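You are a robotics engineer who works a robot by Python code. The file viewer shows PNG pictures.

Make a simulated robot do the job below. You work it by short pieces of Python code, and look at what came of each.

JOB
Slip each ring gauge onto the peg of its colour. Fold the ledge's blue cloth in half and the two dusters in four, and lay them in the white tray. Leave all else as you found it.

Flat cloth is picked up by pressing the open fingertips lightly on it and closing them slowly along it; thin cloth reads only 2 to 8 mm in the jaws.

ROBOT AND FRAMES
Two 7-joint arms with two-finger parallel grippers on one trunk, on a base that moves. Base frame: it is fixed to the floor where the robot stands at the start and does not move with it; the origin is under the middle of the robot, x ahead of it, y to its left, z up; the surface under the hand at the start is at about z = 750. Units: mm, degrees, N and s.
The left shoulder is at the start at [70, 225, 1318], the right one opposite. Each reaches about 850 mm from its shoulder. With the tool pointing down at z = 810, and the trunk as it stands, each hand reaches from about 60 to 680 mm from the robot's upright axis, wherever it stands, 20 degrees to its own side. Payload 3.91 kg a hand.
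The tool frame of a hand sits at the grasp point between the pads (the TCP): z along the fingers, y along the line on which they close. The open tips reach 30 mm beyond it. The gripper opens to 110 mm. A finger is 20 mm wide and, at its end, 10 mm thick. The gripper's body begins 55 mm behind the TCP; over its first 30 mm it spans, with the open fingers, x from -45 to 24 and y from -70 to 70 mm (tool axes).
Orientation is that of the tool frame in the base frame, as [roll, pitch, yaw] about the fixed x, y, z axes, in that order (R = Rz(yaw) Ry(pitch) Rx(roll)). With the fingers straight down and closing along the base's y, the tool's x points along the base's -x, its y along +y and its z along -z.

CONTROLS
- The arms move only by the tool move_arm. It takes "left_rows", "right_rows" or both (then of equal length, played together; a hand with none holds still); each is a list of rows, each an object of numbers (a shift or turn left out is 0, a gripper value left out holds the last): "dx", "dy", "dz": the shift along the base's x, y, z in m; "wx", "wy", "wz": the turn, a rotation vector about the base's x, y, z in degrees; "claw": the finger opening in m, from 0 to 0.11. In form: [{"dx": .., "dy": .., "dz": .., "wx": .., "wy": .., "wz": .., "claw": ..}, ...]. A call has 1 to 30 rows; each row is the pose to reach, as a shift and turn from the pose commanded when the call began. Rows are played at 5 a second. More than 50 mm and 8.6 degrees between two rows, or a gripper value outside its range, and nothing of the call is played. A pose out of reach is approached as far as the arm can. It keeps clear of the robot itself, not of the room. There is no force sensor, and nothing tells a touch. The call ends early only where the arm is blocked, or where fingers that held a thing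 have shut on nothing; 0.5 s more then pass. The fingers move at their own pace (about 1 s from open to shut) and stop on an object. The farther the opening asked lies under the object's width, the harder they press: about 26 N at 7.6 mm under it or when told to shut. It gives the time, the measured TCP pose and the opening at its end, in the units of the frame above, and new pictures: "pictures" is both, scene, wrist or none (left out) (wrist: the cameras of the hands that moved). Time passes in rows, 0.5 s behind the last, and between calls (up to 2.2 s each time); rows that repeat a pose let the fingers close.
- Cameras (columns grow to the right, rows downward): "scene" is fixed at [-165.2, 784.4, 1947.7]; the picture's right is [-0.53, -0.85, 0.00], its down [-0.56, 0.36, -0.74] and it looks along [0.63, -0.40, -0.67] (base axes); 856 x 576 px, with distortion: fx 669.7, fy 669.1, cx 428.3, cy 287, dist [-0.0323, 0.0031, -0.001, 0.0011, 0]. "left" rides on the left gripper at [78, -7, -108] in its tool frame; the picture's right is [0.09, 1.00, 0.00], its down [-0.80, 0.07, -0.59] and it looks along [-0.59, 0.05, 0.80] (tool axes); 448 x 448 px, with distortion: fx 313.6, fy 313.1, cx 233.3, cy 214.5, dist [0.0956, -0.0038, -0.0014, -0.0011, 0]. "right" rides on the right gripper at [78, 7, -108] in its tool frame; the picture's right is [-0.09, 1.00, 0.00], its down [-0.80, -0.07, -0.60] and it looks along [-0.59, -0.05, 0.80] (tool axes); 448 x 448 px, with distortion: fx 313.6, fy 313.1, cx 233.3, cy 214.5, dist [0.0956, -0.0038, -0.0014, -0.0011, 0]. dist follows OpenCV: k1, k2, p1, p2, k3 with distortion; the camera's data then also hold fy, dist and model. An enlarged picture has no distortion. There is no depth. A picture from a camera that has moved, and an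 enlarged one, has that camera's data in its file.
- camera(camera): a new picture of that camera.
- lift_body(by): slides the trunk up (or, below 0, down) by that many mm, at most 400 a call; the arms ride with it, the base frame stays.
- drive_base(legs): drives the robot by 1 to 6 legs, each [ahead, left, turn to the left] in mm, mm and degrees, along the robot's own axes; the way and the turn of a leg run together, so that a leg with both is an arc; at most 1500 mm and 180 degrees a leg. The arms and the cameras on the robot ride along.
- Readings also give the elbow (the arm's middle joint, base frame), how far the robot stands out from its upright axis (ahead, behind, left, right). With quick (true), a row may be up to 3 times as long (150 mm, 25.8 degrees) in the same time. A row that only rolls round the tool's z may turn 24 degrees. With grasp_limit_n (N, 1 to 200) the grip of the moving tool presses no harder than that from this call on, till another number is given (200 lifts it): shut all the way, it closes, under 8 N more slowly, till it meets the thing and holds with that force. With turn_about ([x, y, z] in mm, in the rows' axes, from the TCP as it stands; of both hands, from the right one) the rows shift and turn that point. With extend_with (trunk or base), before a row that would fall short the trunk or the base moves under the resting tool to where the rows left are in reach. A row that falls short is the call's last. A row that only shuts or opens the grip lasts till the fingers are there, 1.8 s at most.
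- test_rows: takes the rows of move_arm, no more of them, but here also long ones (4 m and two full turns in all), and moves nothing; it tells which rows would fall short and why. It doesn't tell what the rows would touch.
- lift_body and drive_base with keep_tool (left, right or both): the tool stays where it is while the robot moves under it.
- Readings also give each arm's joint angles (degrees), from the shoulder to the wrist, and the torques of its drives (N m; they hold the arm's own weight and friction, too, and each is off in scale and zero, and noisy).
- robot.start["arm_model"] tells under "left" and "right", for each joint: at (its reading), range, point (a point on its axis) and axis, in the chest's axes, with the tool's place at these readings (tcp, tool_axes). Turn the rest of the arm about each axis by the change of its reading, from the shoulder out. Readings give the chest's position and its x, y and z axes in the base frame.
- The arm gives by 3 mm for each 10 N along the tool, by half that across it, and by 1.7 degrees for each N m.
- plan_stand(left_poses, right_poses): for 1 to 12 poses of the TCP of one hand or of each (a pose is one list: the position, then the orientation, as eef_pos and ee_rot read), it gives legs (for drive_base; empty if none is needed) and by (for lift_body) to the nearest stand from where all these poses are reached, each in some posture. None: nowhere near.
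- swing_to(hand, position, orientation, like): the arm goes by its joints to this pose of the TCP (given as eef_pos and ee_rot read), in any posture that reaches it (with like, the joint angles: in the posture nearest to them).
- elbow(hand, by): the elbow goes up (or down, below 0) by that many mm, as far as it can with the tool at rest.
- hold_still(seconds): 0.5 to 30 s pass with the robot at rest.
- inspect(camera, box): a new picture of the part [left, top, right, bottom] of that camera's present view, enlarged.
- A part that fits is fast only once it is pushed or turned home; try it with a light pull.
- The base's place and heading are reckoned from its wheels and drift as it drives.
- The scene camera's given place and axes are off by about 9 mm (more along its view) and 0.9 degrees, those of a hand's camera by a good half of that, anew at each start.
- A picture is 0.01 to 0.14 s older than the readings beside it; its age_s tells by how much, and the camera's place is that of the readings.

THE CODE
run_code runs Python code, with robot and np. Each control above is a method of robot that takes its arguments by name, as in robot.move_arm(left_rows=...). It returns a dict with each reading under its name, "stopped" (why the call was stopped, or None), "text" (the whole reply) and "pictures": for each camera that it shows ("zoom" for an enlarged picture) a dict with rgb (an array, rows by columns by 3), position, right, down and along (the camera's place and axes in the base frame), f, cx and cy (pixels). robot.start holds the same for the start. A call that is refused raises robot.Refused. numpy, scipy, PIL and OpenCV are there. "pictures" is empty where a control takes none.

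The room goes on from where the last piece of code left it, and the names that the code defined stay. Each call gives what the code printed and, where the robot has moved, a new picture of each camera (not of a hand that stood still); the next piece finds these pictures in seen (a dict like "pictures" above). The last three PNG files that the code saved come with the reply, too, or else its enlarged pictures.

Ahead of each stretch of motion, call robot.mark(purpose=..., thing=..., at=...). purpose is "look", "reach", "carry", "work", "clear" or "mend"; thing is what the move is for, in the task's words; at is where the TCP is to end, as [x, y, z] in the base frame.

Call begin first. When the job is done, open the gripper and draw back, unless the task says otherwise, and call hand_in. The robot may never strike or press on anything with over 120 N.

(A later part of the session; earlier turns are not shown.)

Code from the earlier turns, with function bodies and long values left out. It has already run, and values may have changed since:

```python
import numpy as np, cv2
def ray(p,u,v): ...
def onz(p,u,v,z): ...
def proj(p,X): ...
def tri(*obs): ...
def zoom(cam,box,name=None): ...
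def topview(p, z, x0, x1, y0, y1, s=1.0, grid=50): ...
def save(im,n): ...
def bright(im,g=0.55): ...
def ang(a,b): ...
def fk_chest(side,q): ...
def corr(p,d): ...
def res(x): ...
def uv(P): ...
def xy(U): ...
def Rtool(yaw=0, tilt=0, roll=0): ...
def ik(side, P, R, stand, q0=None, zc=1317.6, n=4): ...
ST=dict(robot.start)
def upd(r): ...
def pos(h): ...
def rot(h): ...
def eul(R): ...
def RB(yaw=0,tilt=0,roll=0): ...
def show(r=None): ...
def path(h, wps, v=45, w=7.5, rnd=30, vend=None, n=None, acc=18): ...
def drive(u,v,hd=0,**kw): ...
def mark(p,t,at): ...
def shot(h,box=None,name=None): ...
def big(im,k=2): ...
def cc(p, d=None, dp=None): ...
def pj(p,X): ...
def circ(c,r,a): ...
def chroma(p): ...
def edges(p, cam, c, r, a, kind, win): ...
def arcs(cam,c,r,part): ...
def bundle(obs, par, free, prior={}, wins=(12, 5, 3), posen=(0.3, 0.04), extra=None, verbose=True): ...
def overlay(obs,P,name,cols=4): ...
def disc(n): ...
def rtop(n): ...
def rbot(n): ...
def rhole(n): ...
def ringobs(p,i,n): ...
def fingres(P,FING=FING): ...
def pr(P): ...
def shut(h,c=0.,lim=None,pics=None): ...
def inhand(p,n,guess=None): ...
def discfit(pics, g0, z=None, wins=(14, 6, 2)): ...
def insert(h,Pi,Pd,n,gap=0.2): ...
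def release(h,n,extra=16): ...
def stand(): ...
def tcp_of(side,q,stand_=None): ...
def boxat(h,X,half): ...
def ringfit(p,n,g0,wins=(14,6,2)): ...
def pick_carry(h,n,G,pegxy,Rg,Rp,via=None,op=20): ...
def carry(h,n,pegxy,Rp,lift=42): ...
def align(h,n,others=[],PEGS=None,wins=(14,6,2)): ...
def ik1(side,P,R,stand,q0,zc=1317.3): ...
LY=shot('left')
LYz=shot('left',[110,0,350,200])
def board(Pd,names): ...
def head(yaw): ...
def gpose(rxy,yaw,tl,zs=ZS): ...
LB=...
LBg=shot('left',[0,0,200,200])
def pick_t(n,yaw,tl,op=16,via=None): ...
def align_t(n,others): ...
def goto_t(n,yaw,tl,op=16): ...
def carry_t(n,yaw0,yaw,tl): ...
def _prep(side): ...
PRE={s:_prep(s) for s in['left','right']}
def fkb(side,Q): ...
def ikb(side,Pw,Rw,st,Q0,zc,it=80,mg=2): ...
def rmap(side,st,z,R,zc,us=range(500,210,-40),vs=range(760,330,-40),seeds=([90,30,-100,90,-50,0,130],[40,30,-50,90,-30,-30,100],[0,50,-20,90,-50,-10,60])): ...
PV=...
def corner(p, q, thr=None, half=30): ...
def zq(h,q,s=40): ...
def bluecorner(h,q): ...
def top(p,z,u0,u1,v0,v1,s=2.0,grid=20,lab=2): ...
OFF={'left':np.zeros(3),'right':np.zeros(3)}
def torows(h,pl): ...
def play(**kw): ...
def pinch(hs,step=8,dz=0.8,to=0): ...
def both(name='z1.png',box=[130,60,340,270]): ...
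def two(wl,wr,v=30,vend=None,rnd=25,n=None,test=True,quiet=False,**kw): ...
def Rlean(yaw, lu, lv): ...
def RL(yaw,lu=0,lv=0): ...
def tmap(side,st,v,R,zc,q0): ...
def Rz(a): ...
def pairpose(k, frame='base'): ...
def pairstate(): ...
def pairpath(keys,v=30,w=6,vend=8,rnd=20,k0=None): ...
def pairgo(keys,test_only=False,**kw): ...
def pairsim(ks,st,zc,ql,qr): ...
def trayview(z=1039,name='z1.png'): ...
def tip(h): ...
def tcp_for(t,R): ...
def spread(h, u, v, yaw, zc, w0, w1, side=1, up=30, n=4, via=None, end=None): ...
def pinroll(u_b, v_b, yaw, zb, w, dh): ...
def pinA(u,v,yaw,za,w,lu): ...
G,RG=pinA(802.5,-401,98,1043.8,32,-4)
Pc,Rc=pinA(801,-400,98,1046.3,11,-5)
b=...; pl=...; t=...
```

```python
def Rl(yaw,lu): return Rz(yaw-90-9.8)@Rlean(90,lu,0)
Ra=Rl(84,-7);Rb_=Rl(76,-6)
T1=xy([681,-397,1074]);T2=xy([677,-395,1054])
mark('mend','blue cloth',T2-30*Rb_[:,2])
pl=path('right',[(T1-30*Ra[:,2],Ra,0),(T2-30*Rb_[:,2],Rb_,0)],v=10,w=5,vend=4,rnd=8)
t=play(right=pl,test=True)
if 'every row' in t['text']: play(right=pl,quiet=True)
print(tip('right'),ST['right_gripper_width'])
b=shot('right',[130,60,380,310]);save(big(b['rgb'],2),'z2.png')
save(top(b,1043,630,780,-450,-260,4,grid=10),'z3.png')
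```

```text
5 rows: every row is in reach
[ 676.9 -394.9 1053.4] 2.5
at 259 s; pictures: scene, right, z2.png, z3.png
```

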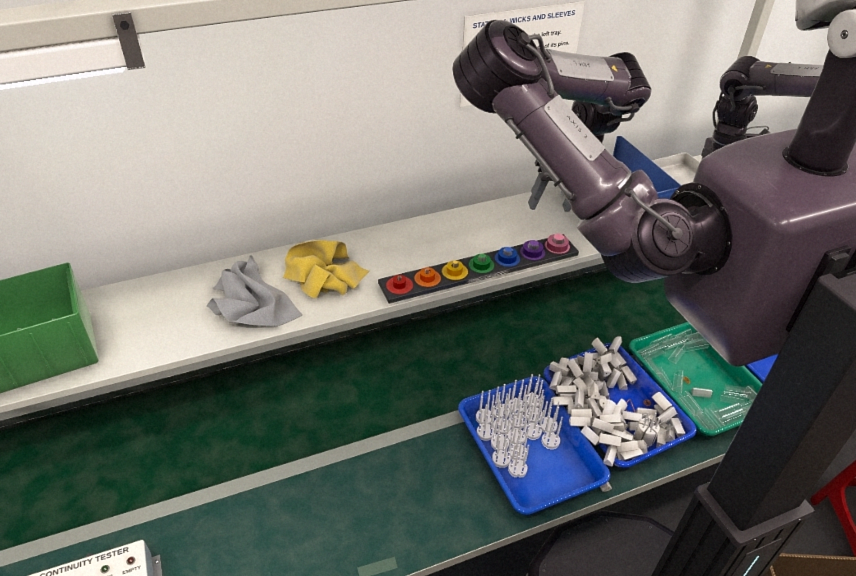

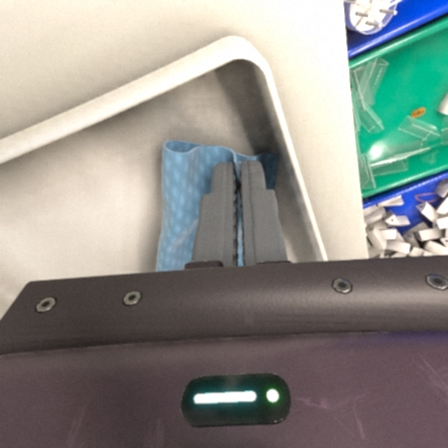

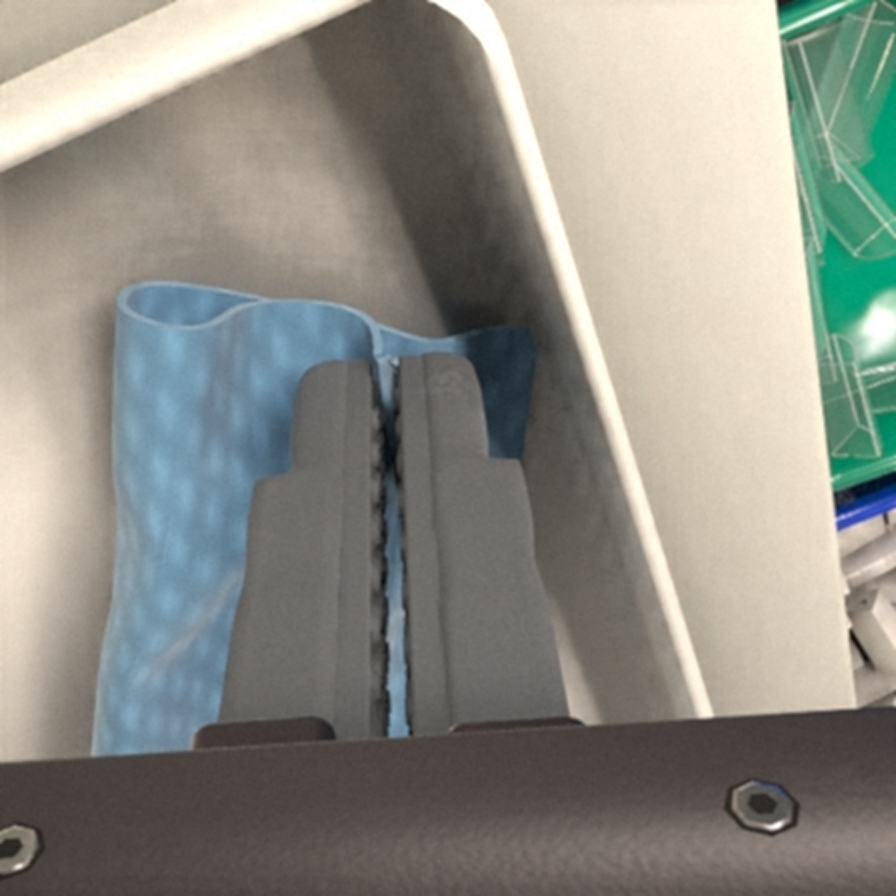

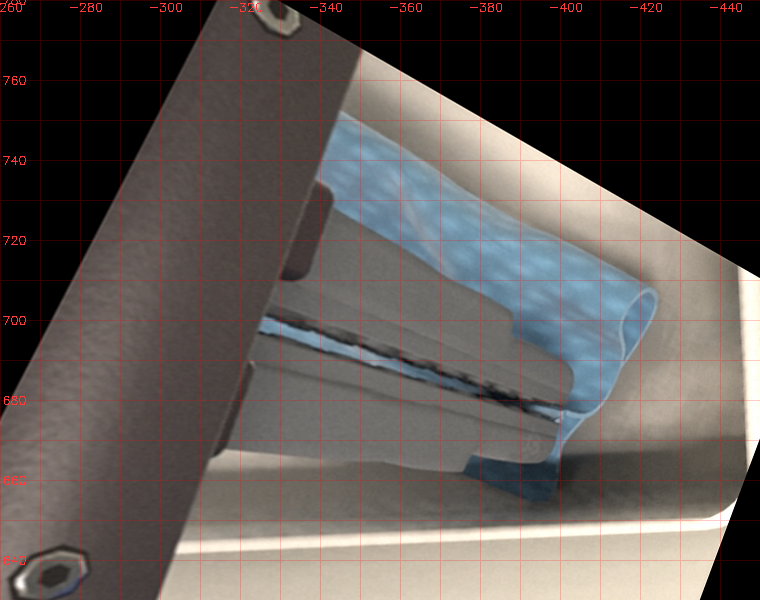

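```python
Rb_=Rl(74,-8);T3=xy([677,-395,1045.0])
pl=path('right',[(T3-30*Rb_[:,2],Rb_,0)],v=5,vend=3)
pl.append(pl[-1])
mark('mend','blue cloth',pinA(700,-402,78,1044.6,24,-9)[0])
for s_ in (0.2,0.5,0.8,1):
    pl.append((*pinA(678.2+21*s_,-395.3-7*s_,74+4*s_,1044.8,2.5,-8-s_),0))
for w in (8,14,20,25):
    pl.append((*pinA(699.2,-402.3,78,1044.8,w,-9),w))
pl.append(pl[-1])
t=play(right=pl,test=True)
if 'every row' in t['text']: play(right=pl,quiet=True)
print(pos('right')-pl[-1][0],ST['right_gripper_width']);OFF['right']=np.array([0,0,pl[-1][0][2]-pos('right')[2]])
b=shot('right',[130,60,380,310]);save(big(b['rgb'],2),'z2.png')
save(top(b,1043,640,790,-450,-260,4,grid=10),'z3.png')
```

```text
12 rows: every row is in reach
[0.7 0.5 1.4] 25.0
at 262 s; pictures: scene, right, z2.png, z3.png
```

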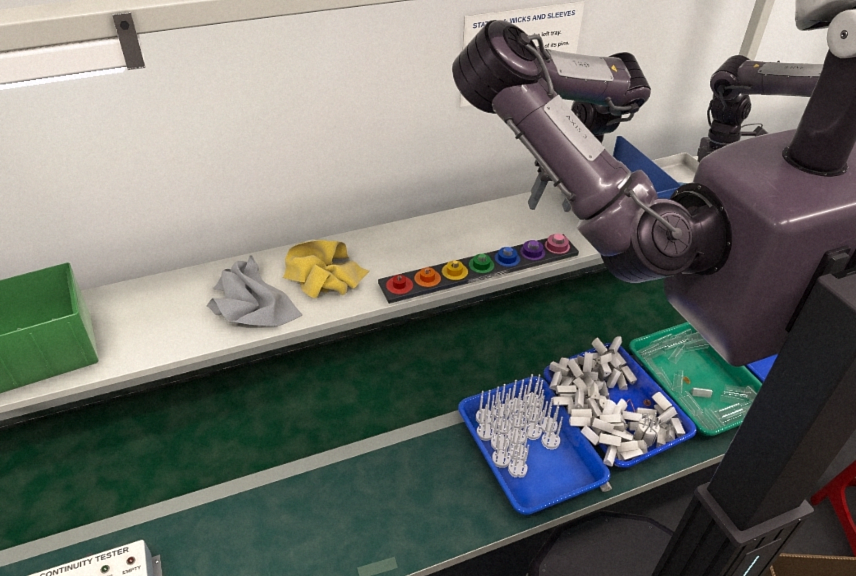

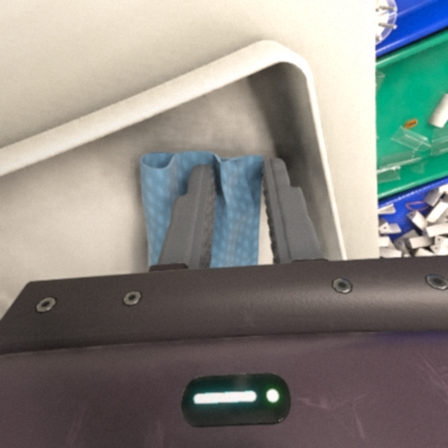

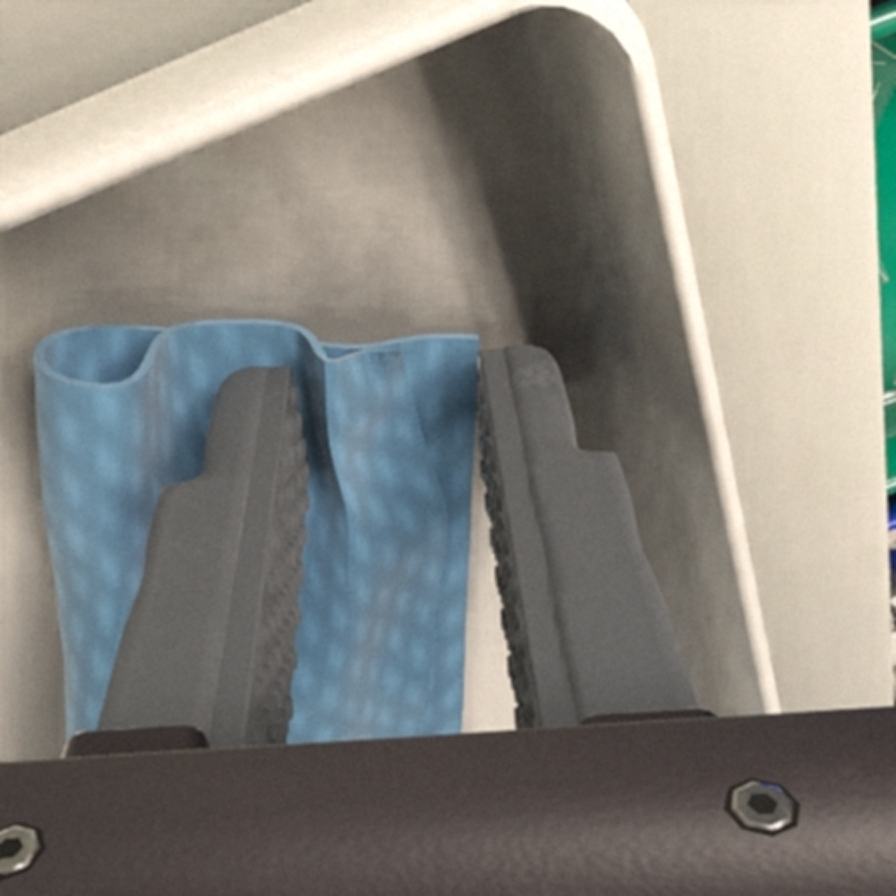

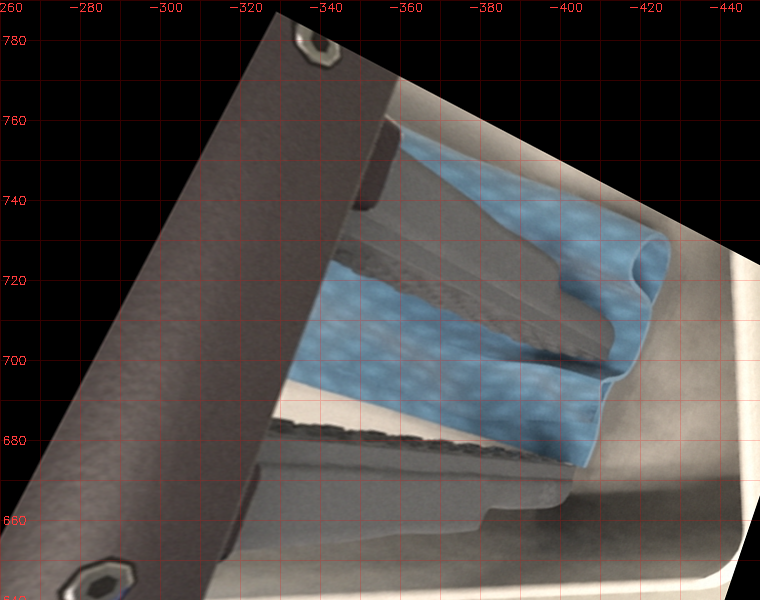

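```python
def pr(dh,dz=0,w=28,ub=706.6,vb=-400.7,yaw=72):
    lu=np.arcsin(dh/w);return (*pinroll(ub,vb,yaw,1042.6+10*np.sin(lu)+dz,w,dh),w)
mark('mend','blue cloth',pr(0)[0])
P=pos('right');R=rot('right')
a=pr(7,16);b_=pr(8,0)
pl=path('right',[(P+[0,0,14],R,25),(a[0],a[1],28),(b_[0],b_[1],28)],v=14,w=7,vend=4,rnd=6)
pl+=[b_,pr(5),pr(2.5),pr(0.3),pr(0.3)]
t=play(right=pl,test=True)
if 'every row' in t['text']: play(right=pl,quiet=True)
print(pos('right')-pl[-1][0],ST['right_gripper_width']);OFF['right']=np.array([0,0,pl[-1][0][2]-pos('right')[2]])
b=shot('right',[130,60,380,310]);save(big(b['rgb'],2),'z2.png')
save(top(b,1043,640,790,-450,-260,4,grid=10),'z3.png')
```

```text
11 rows: every row is in reach
[-0.1 -0.5  2.1] 28.0
at 264 s; pictures: scene, right, z2.png, z3.png
```

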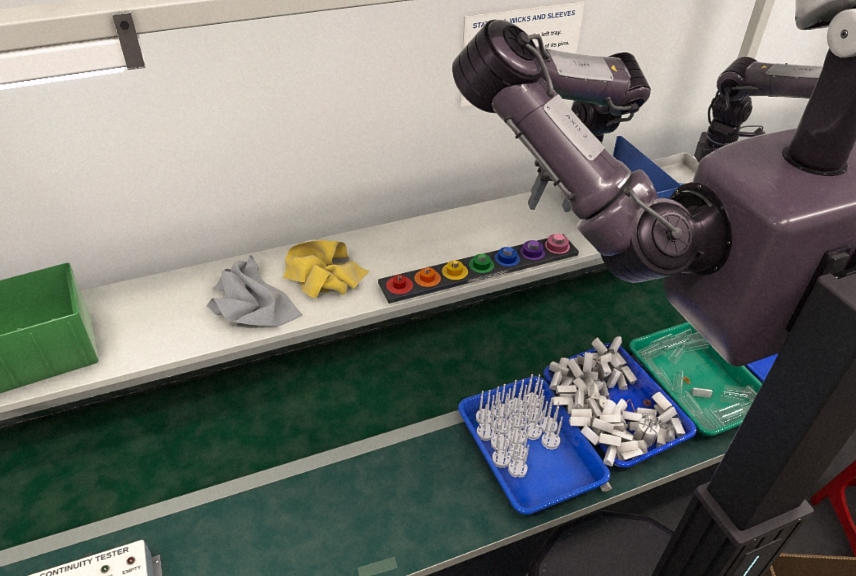

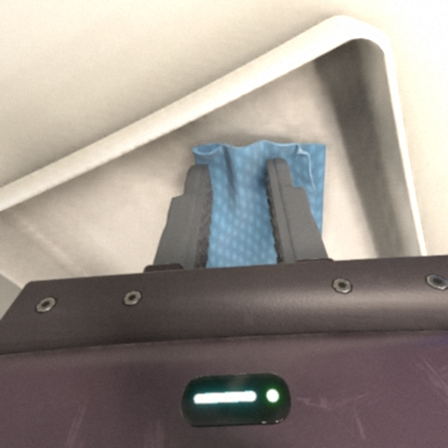

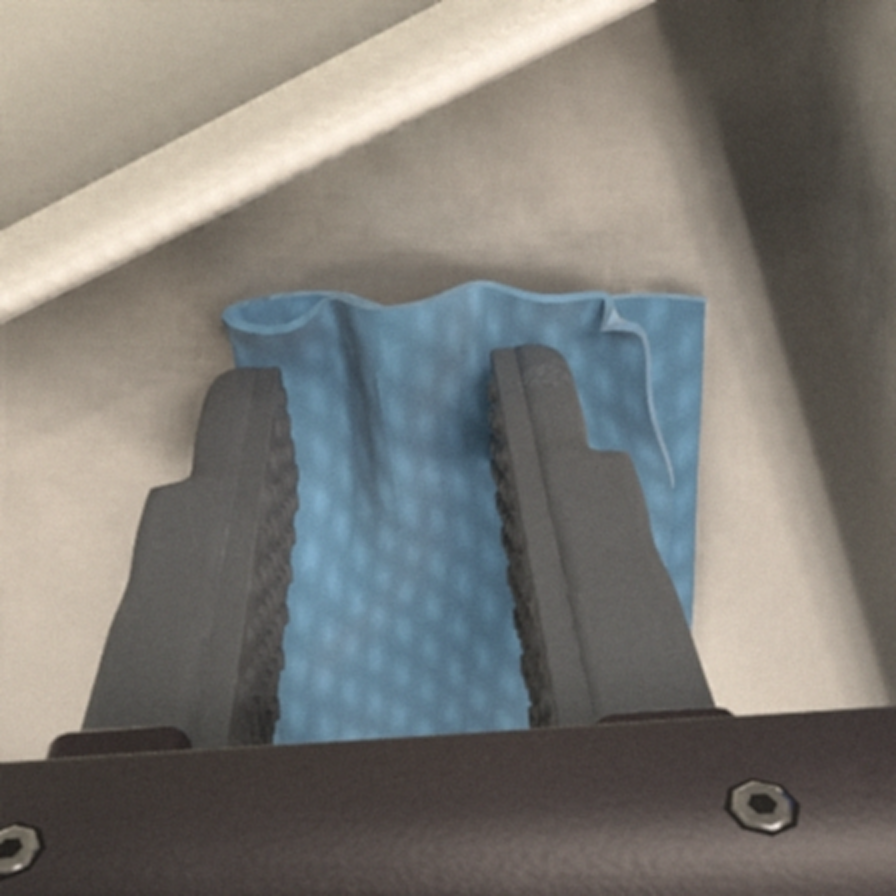

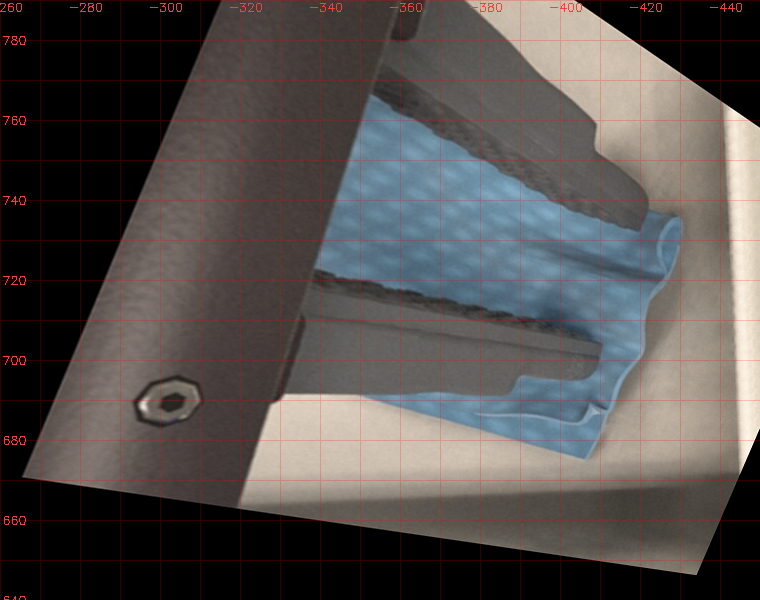

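```python
pl=[pr(0.2,0,32),pr(0.2,0,36),pr(0.2,0,36)]
E=pl[-1][0];R=pl[-1][1]
Ph=xy([735,-352,1140]);Rh=RL(72)
pl+=[(E+[0,0,4],R,36),(E+[0,0,18],R,36),((E+[0,0,40]+Ph)/2,Rh,50),(Ph,Rh,60)]
t=play(right=pl,test=True)
if 'every row' in t['text']: play(right=pl,quiet=True)
b=shot('right',[60,0,400,280]);save(big(b['rgb'],2),'z2.png')
save(top(b,1043,650,870,-460,-230,3.5,grid=10),'z3.png')
```

```text
7 rows: every row is in reach
at 266 s; pictures: scene, right, z2.png, z3.png
```

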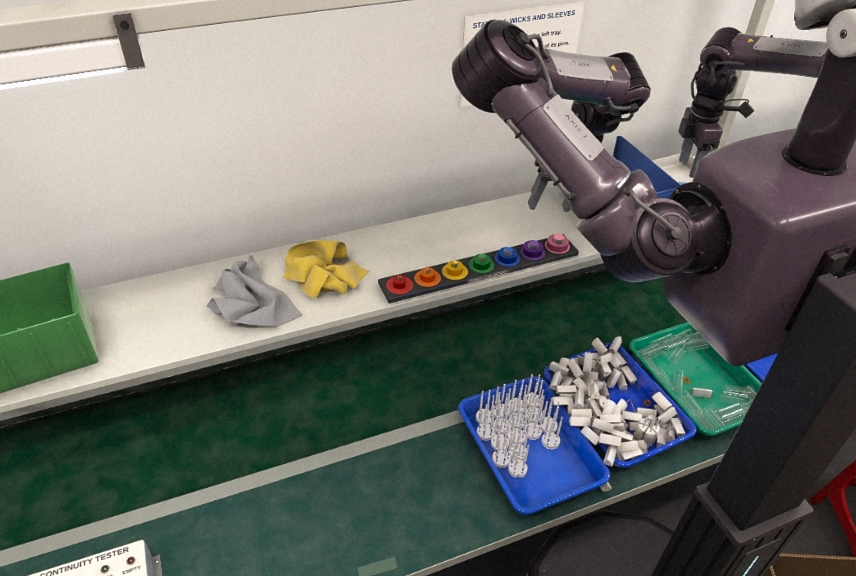

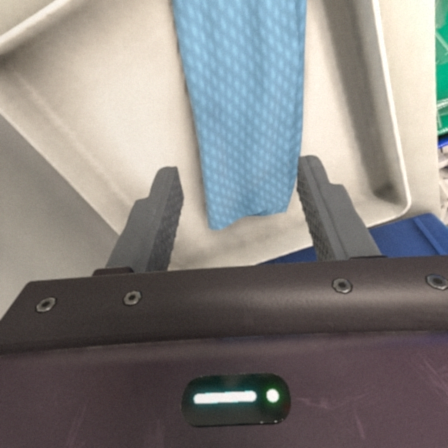

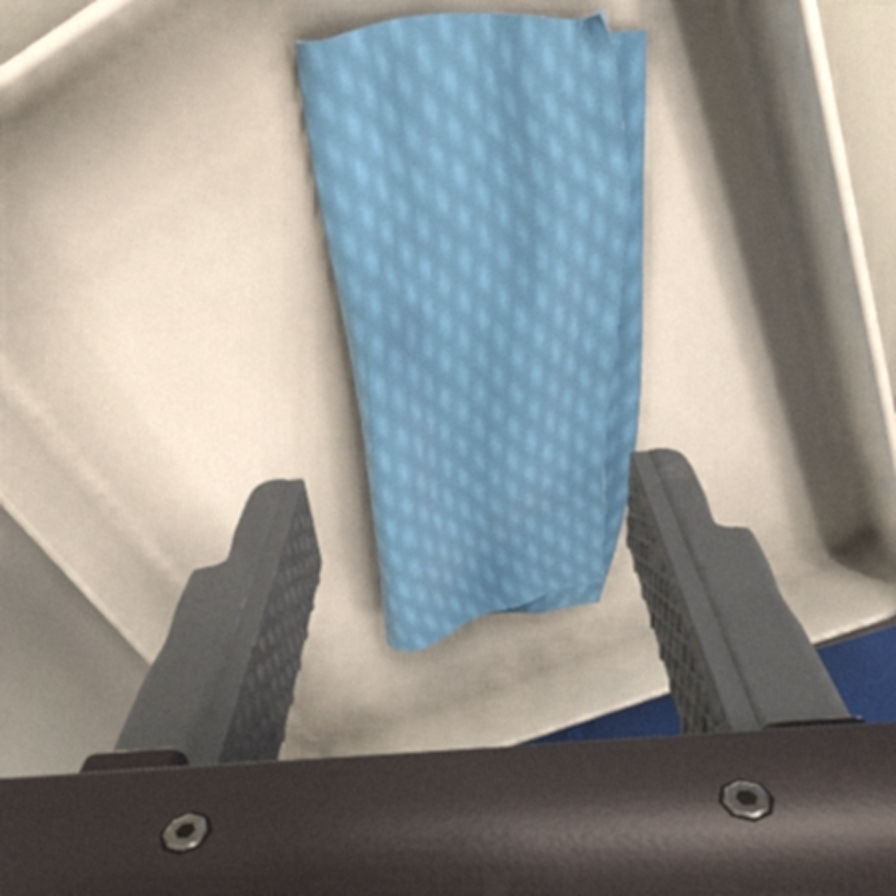

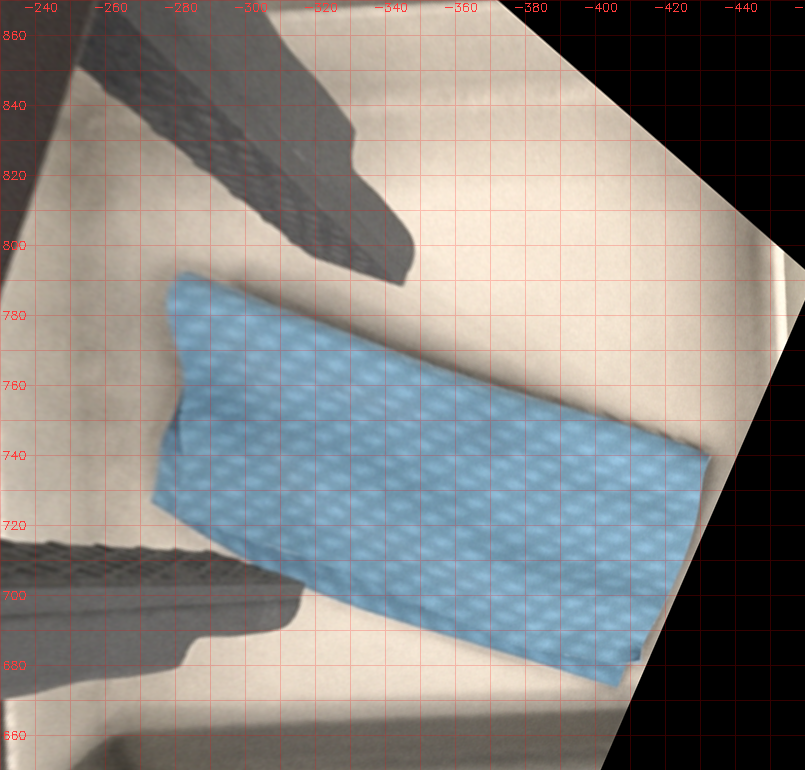

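```python
G=xy([732,-339,1072.4]);G2=xy([799,-333,1072.4])
mark('carry','blue cloth',G2)
pl=path('right',[(G+[0,0,20],RL(70),40),(G,None,None)],v=28,vend=4,rnd=10)
pl.append(pl[-1])
for s_ in [0.04,0.13,0.26,0.42,0.58,0.74,0.87,0.96,1,1]:
    pl.append((G+(G2-G)*s_,RL(70+23.5*s_),40))
R1=RL(93.5)
p2=[(G2+[0,0,5],R1,40),(G2+[0,0,22],R1,40),(xy([790,-358,1127]),R1,48),(xy([772,-380,1162]),R1,58),(xy([760,-392,1178]),R1,60)]
t=play(right=pl+p2,test=True)
if 'every row' in t['text']:
    play(right=pl,quiet=True);OFF['right']=np.array([0,0,G2[2]-pos('right')[2]])
    mark('clear','blue cloth',p2[-1][0])
    play(right=p2)
b=shot('right',[60,0,400,280]);save(big(b['rgb'],2),'z2.png');BLUE=b
save(top(b,1043,650,870,-460,-230,3.5,grid=10),'z3.png')
```

```text
20 rows: every row is in reach
left uvz [ 586.4  116.3 1234.8] rpy [169.3  10.5 156.8] w 60.5 q [ 134.   31. -118.  125.  -74.   16.  165.] el [ 432.  342. 1578.]
right uvz [ 759.9 -392.6 1178.7] rpy [-179.7    0.   -96.3] w 60.2 q [ 114.   38. -129.   63.  -76.   27.   19.] el [ 464. -421. 1487.]
t 270.4 base uv [159.2 -21.3] -0.1 chest z 1399.4 stopped None
at 270 s; pictures: scene, right, z2.png, z3.png
```

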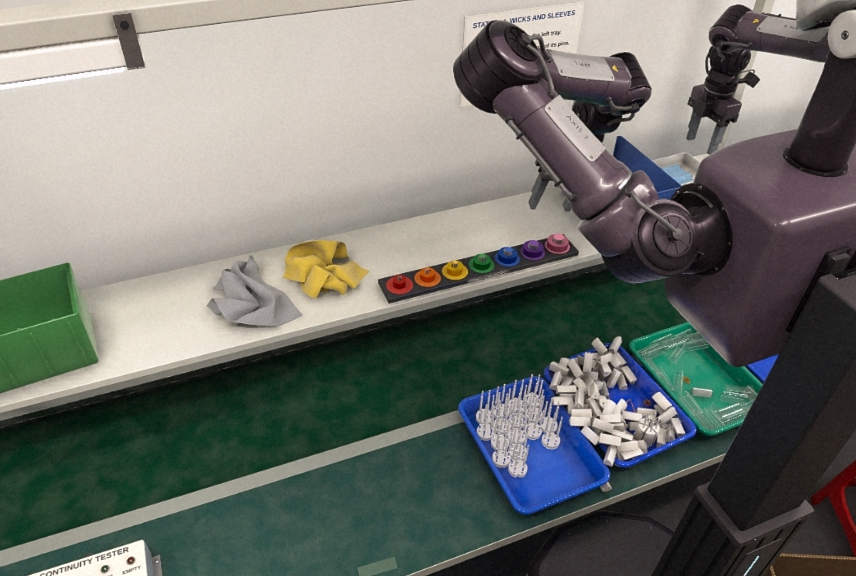

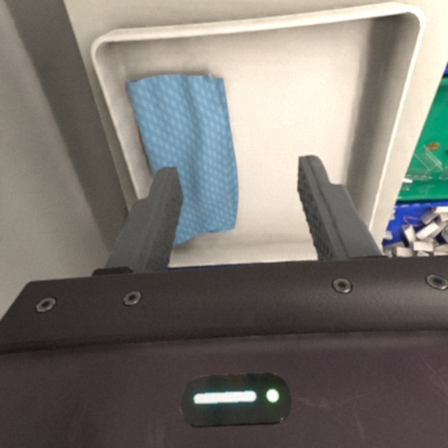

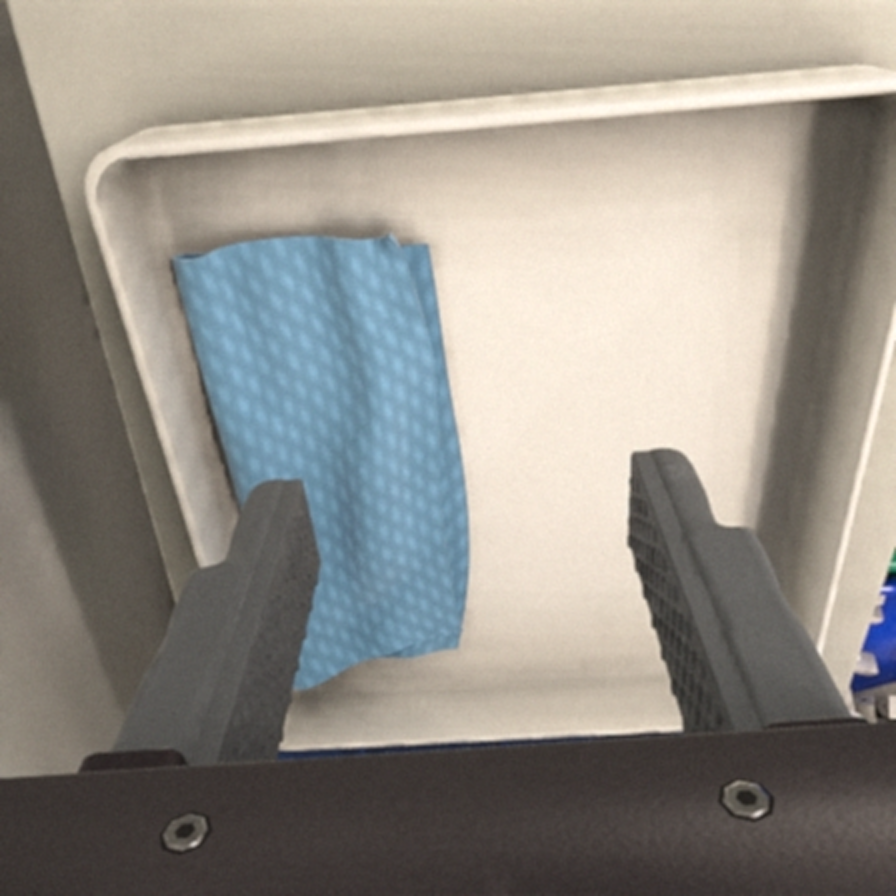

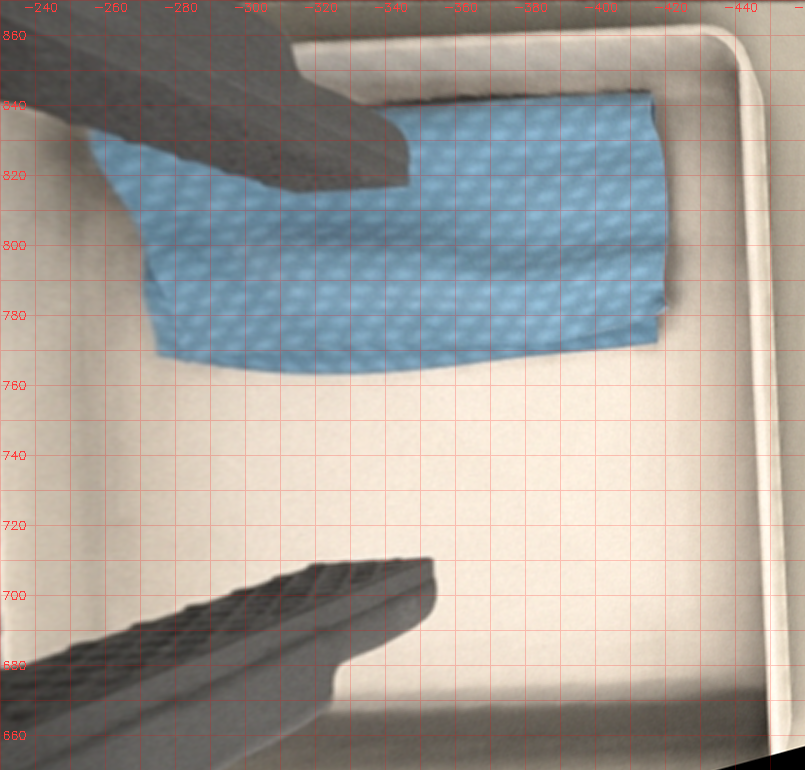

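```python
Dg=zoom('scene',[198,240,312,340]);Dy=zoom('scene',[275,220,380,312])
print(Dg['rgb'].shape,Dy['rgb'].shape)
save(big(Dg['rgb'],1.3),'z1.png');save(big(Dy['rgb'],1.3),'z2.png')
for n in ['LY','LYz','LB','LBg','PV']:
    p=globals()[n];print(n,p['rgb'].shape,uv(p['position']))
save(np.vstack([np.hstack([LY['rgb'],LYz['rgb']]),np.hstack([LB['rgb'],LBg['rgb']])]),'z3.png')
```

```text
(575, 856, 3) (575, 856, 3)
LY (448, 448, 3) [ 629.4  486.4 1266. ]
LYz (448, 448, 3) [ 629.4  486.4 1266. ]
LB (448, 448, 3) [ 586.3  732.4 1213.2]
LBg (448, 448, 3) [ 586.3  732.4 1213.2]
PV (448, 448, 3) [ 544.8  346.9 1235.5]
at 270 s; pictures: z1.png, z2.png, z3.png
```

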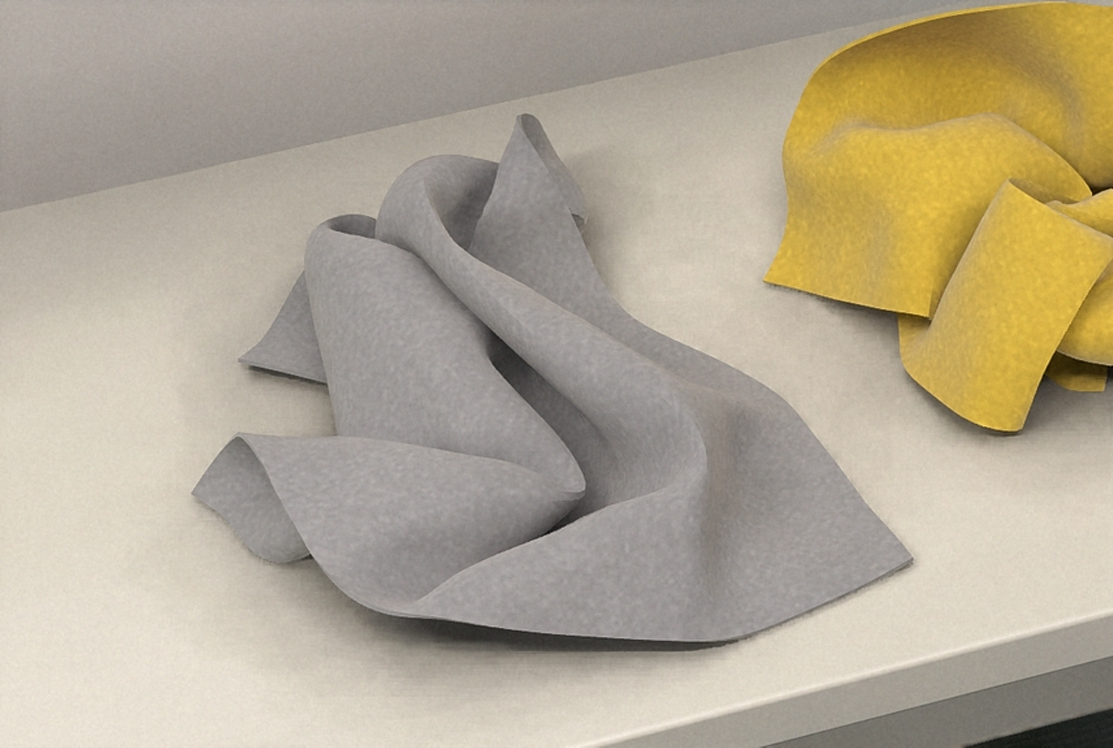

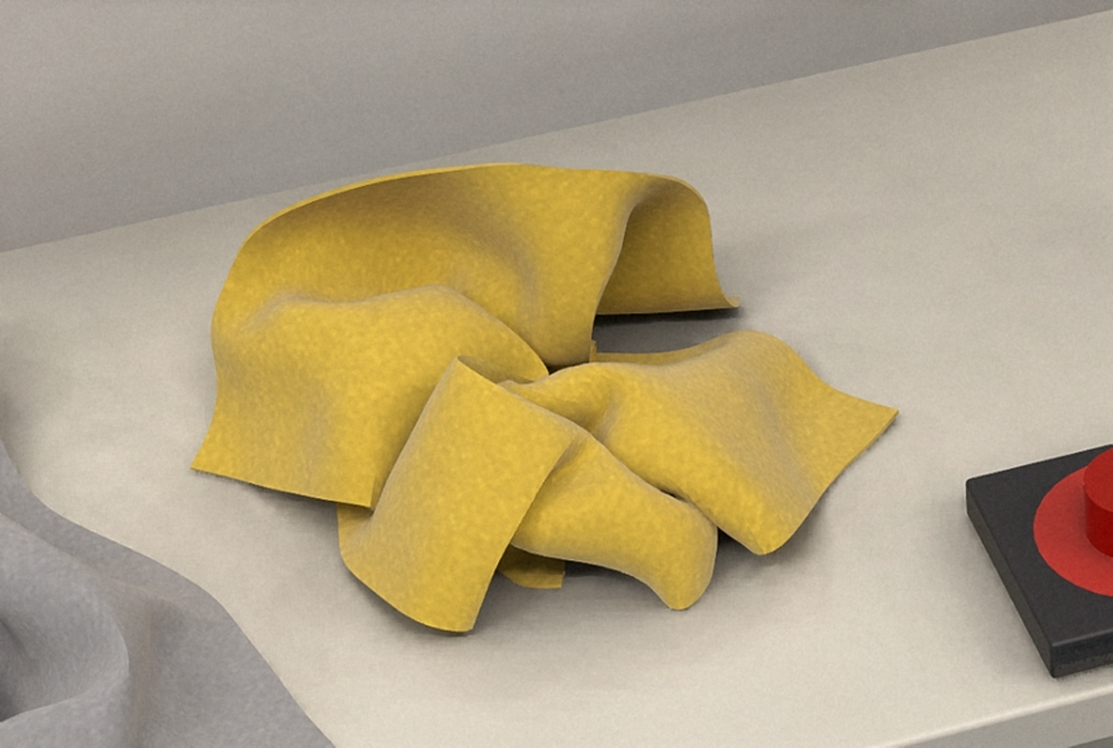

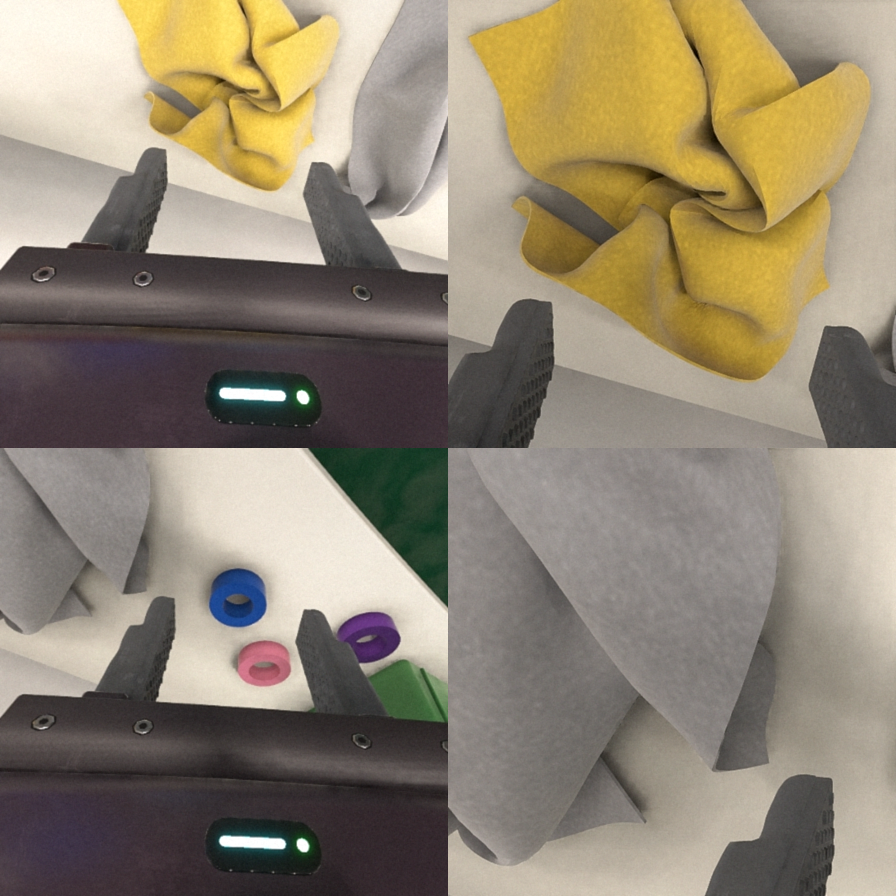

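```python
cg=cc(Dg);cy=cc(Dy)
for n,(x,y) in dict(C1=(912,560),C2=(193,493),C3=(238,361),C4=(585,222),e1=(720,640),e2=(400,612),r2=(240,433)).items():
    print(n,uv(onz(cg,x/1.3,y/1.3,1037)))
for n,(x,y) in dict(Y1=(897,410),Y2=(740,303),Y3=(192,467),Y4=(560,587),Y5=(470,630),a=(765,553),b=(680,608),c=(372,505),d=(345,560)).items():
    print(n,uv(onz(cy,x/1.3,y/1.3,1037)))
a=top(Dg,1040,600,900,560,820,3);b=top(Dy,1040,600,900,400,660,3)
save(np.hstack([a,b]),'z1.png')
save(np.hstack([top(LY,1045,640,900,400,680,3),top(PV,1045,640,900,400,680,3)]),'z2.png')
save(big(PV['rgb'],2),'z3.png')
```

```text
C1 [ 648.   603.2 1037. ]
C2 [ 738.   772.2 1037. ]
C3 [ 785.9  753.8 1037. ]
C4 [ 810.7  656.  1037. ]
e1 [ 636.7  655.6 1037. ]
e2 [ 675.1  729.3 1037. ]
r2 [ 757.   757.5 1037. ]
Y1 [ 728.5  442.1 1037. ]
Y2 [ 783.6  467.2 1037. ]
Y3 [ 769.2  614.8 1037. ]
Y4 [ 693.7  540.2 1037. ]
Y5 [ 686.3  564.8 1037. ]
a [ 688.   489.4 1037. ]
b [ 676.1  514.7 1037. ]
c [ 739.4  576.  1037. ]
d [ 721.8  587.2 1037. ]
at 270 s; pictures: z1.png, z2.png, z3.png
```

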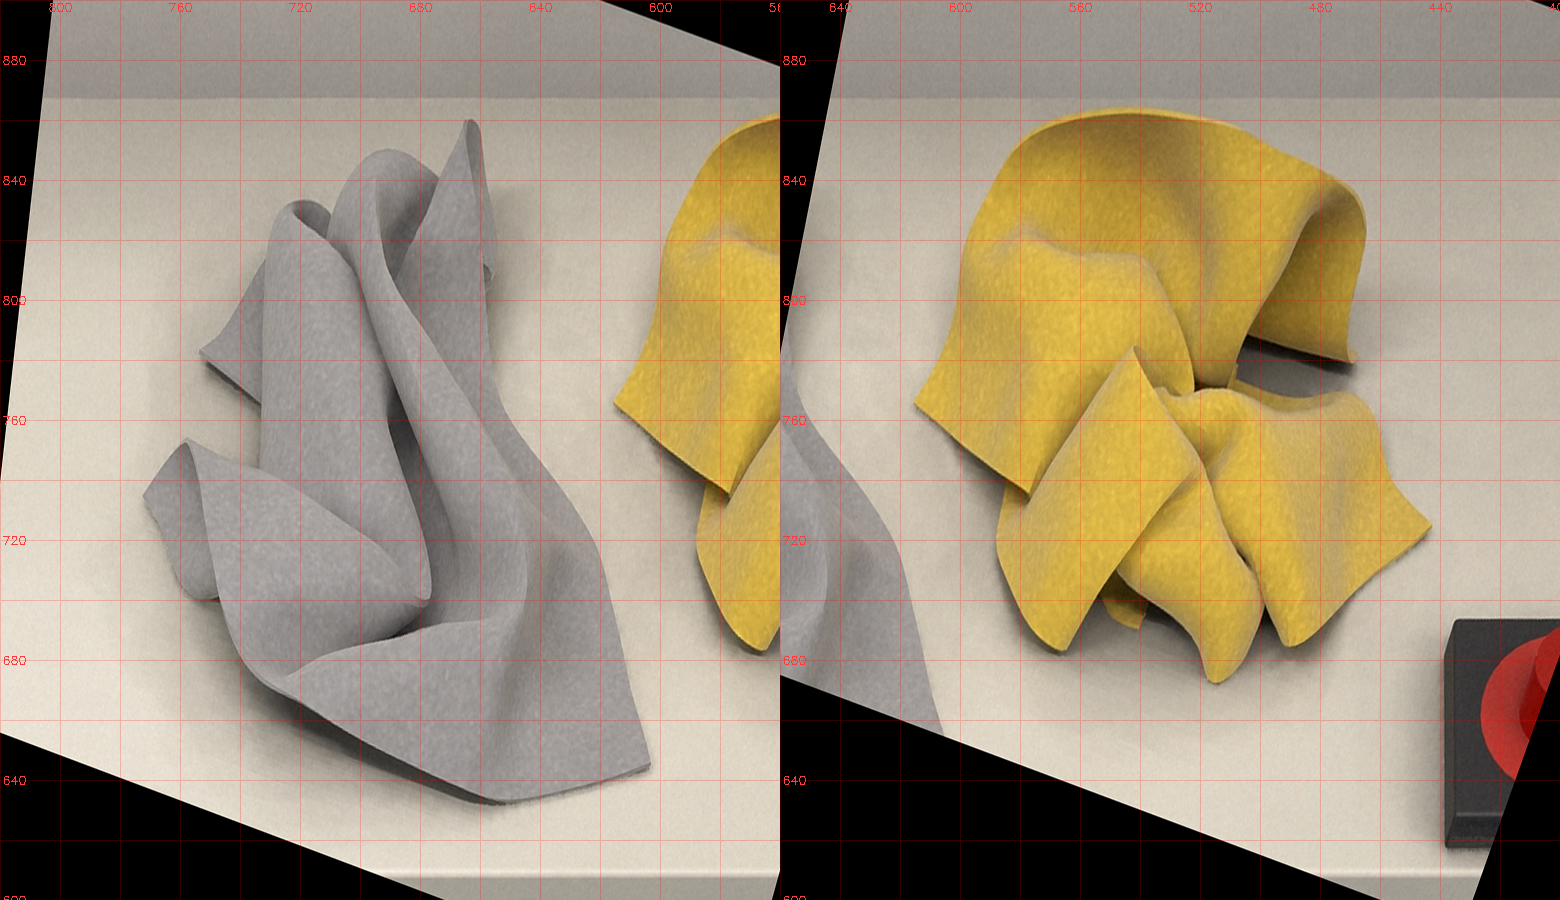

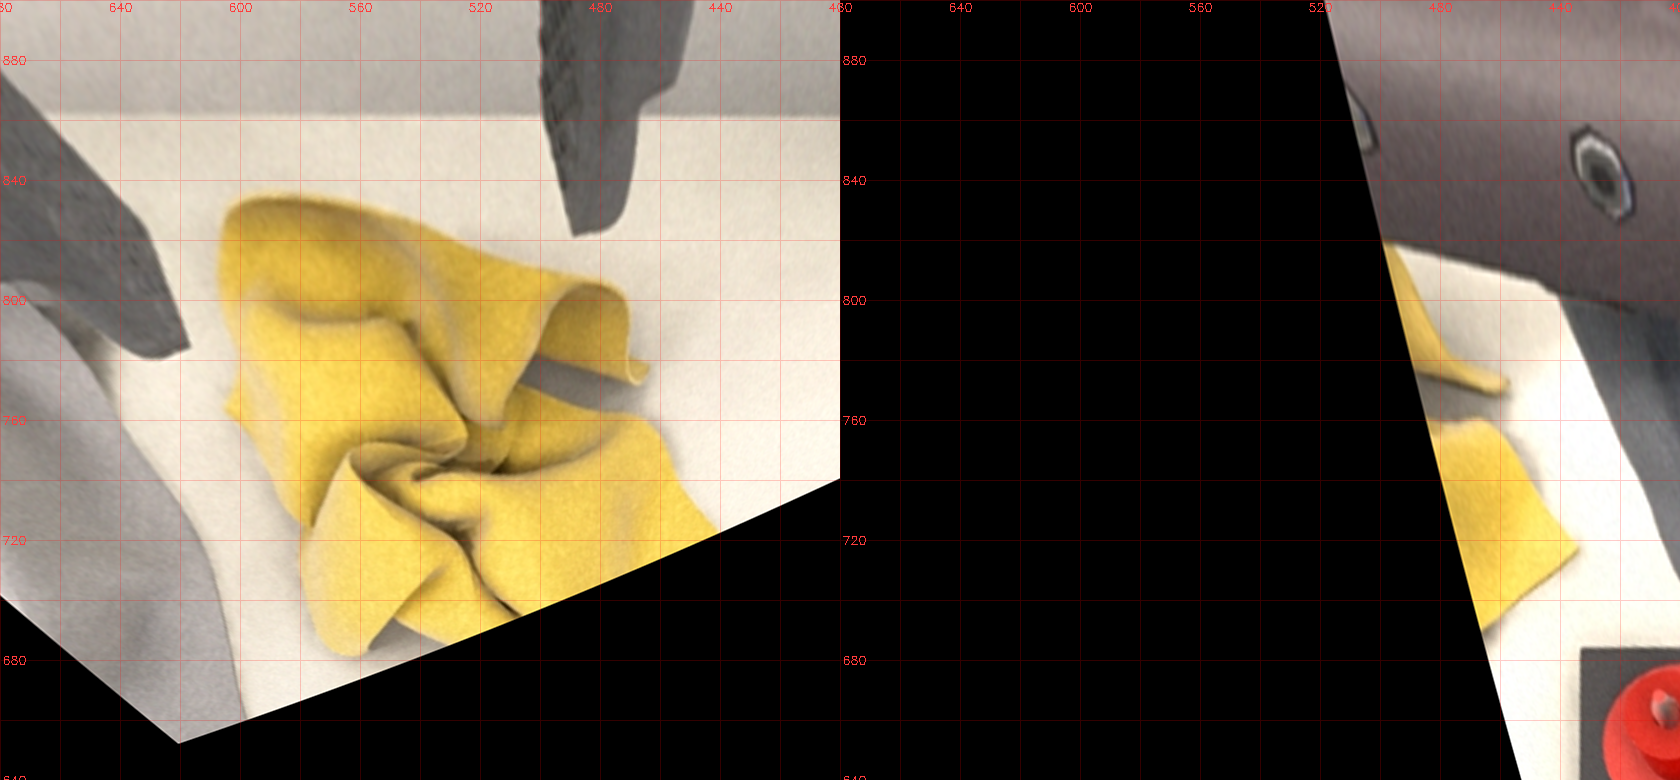

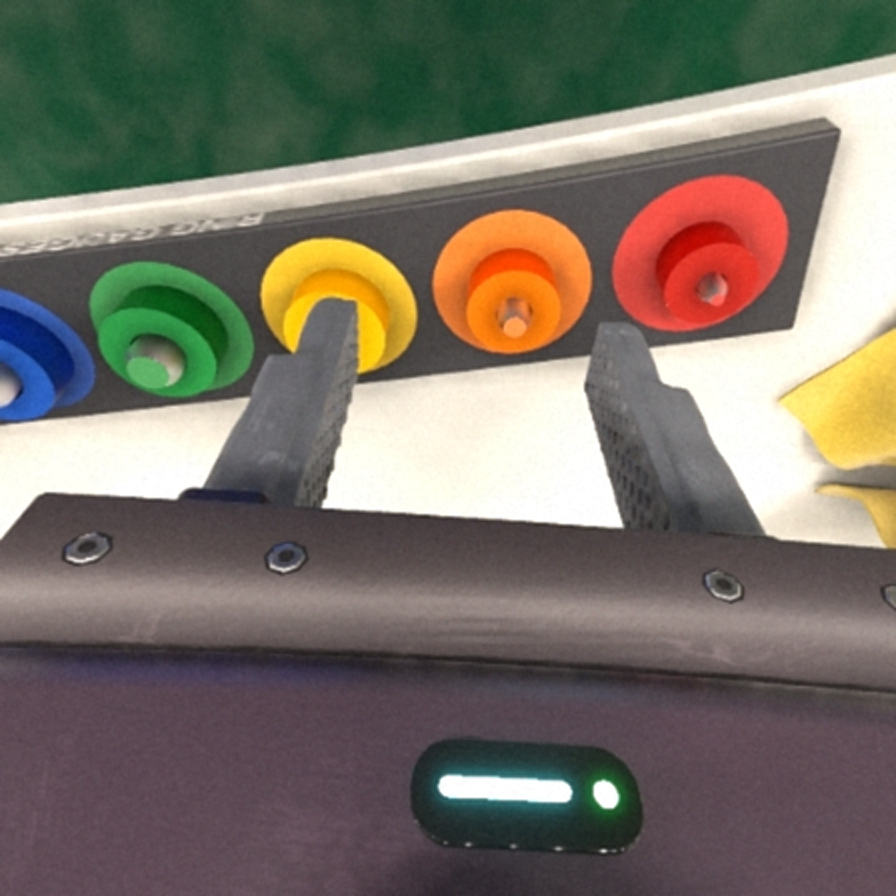

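```python
qL=np.array(ST['left_joint angles']);qR=np.array(ST['right_joint angles'])
print(robot.start['arm_model']['left'].keys() if isinstance(robot.start['arm_model']['left'],dict) else type(robot.start['arm_model']['left']))
print(PRE['left'][7],PRE['right'][7])
def reach(side,tipP,R,st,zc,seeds):
    P=np.array(tipP,float)-30*R[:,2];best=None
    for s in seeds:
        e,Q,J=ikb(side,[P],R,st,s,zc,it=60,mg=3)
        if best is None or e[0]<best[0]-0.5: best=(e[0],Q[0],J[0])
    return best
for st in [(160,238,10),(160,238,20),(160,238,30),(155,232,38),(150,228,45)]:
  for zc in (1330,1400):
    out=[]
    for tl in (0,10,20,30):
        r=reach('right',[658,618,1036],Rtool(102,tl),st,zc,[qR]);out.append(round(r[0]))
    o2=[]
    for yaw,tl,ro in [(0,10,0),(0,20,0),(0,30,0),(-45,10,10),(-90,0,20),(-90,-15,20)]:
        r=reach('left',[728,760,1036],Rtool(yaw,tl,ro),st,zc,[qL]);o2.append(round(r[0]))
    print(st,zc,'R',out,'L',o2)
```

```text
dict_keys(['at', 'range', 'point', 'axis', 'slides', 'tcp', 'tool_axes'])
[[ -66.  170.]
 [ -23.  147.]
 [-147.  147.]
 [   2.  144.]
 [ -84.   84.]
 [-115.  115.]
 [-172.  172.]] [[ -66.  170.]
 [ -23.  147.]
 [-147.  147.]
 [   2.  144.]
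 [ -84.   84.]
 [-115.  115.]
 [-172.  172.]]
(160, 238, 10) 1330 R [128, 139, 135, 54] L [0, 0, 0, 0, 0, 0]
(160, 238, 10) 1400 R [121, 90, 81, 57] L [0, 0, 0, 0, 0, 0]
(160, 238, 20) 1330 R [80, 43, 6, 0] L [0, 0, 0, 0, 0, 0]
(160, 238, 20) 1400 R [72, 50, 13, 0] L [0, 0, 0, 0, 0, 0]
(160, 238, 30) 1330 R [24, 0, 0, 0] L [32, 0, 0, 5, 0, 0]
(160, 238, 30) 1400 R [29, 0, 0, 0] L [45, 0, 0, 14, 0, 0]
(155, 232, 38) 1330 R [0, 0, 0, 0] L [109, 24, 0, 112, 22, 1]
(155, 232, 38) 1400 R [2, 0, 0, 0] L [293, 33, 0, 212, 32, 12]
(150, 228, 45) 1330 R [0, 0, 0, 0] L [150, 101, 39, 143, 231, 28]
(150, 228, 45) 1400 R [0, 0, 0, 0] L [218, 118, 47, 111, 178, 37]
at 270 s; pictures: none, as the robot has not moved
```

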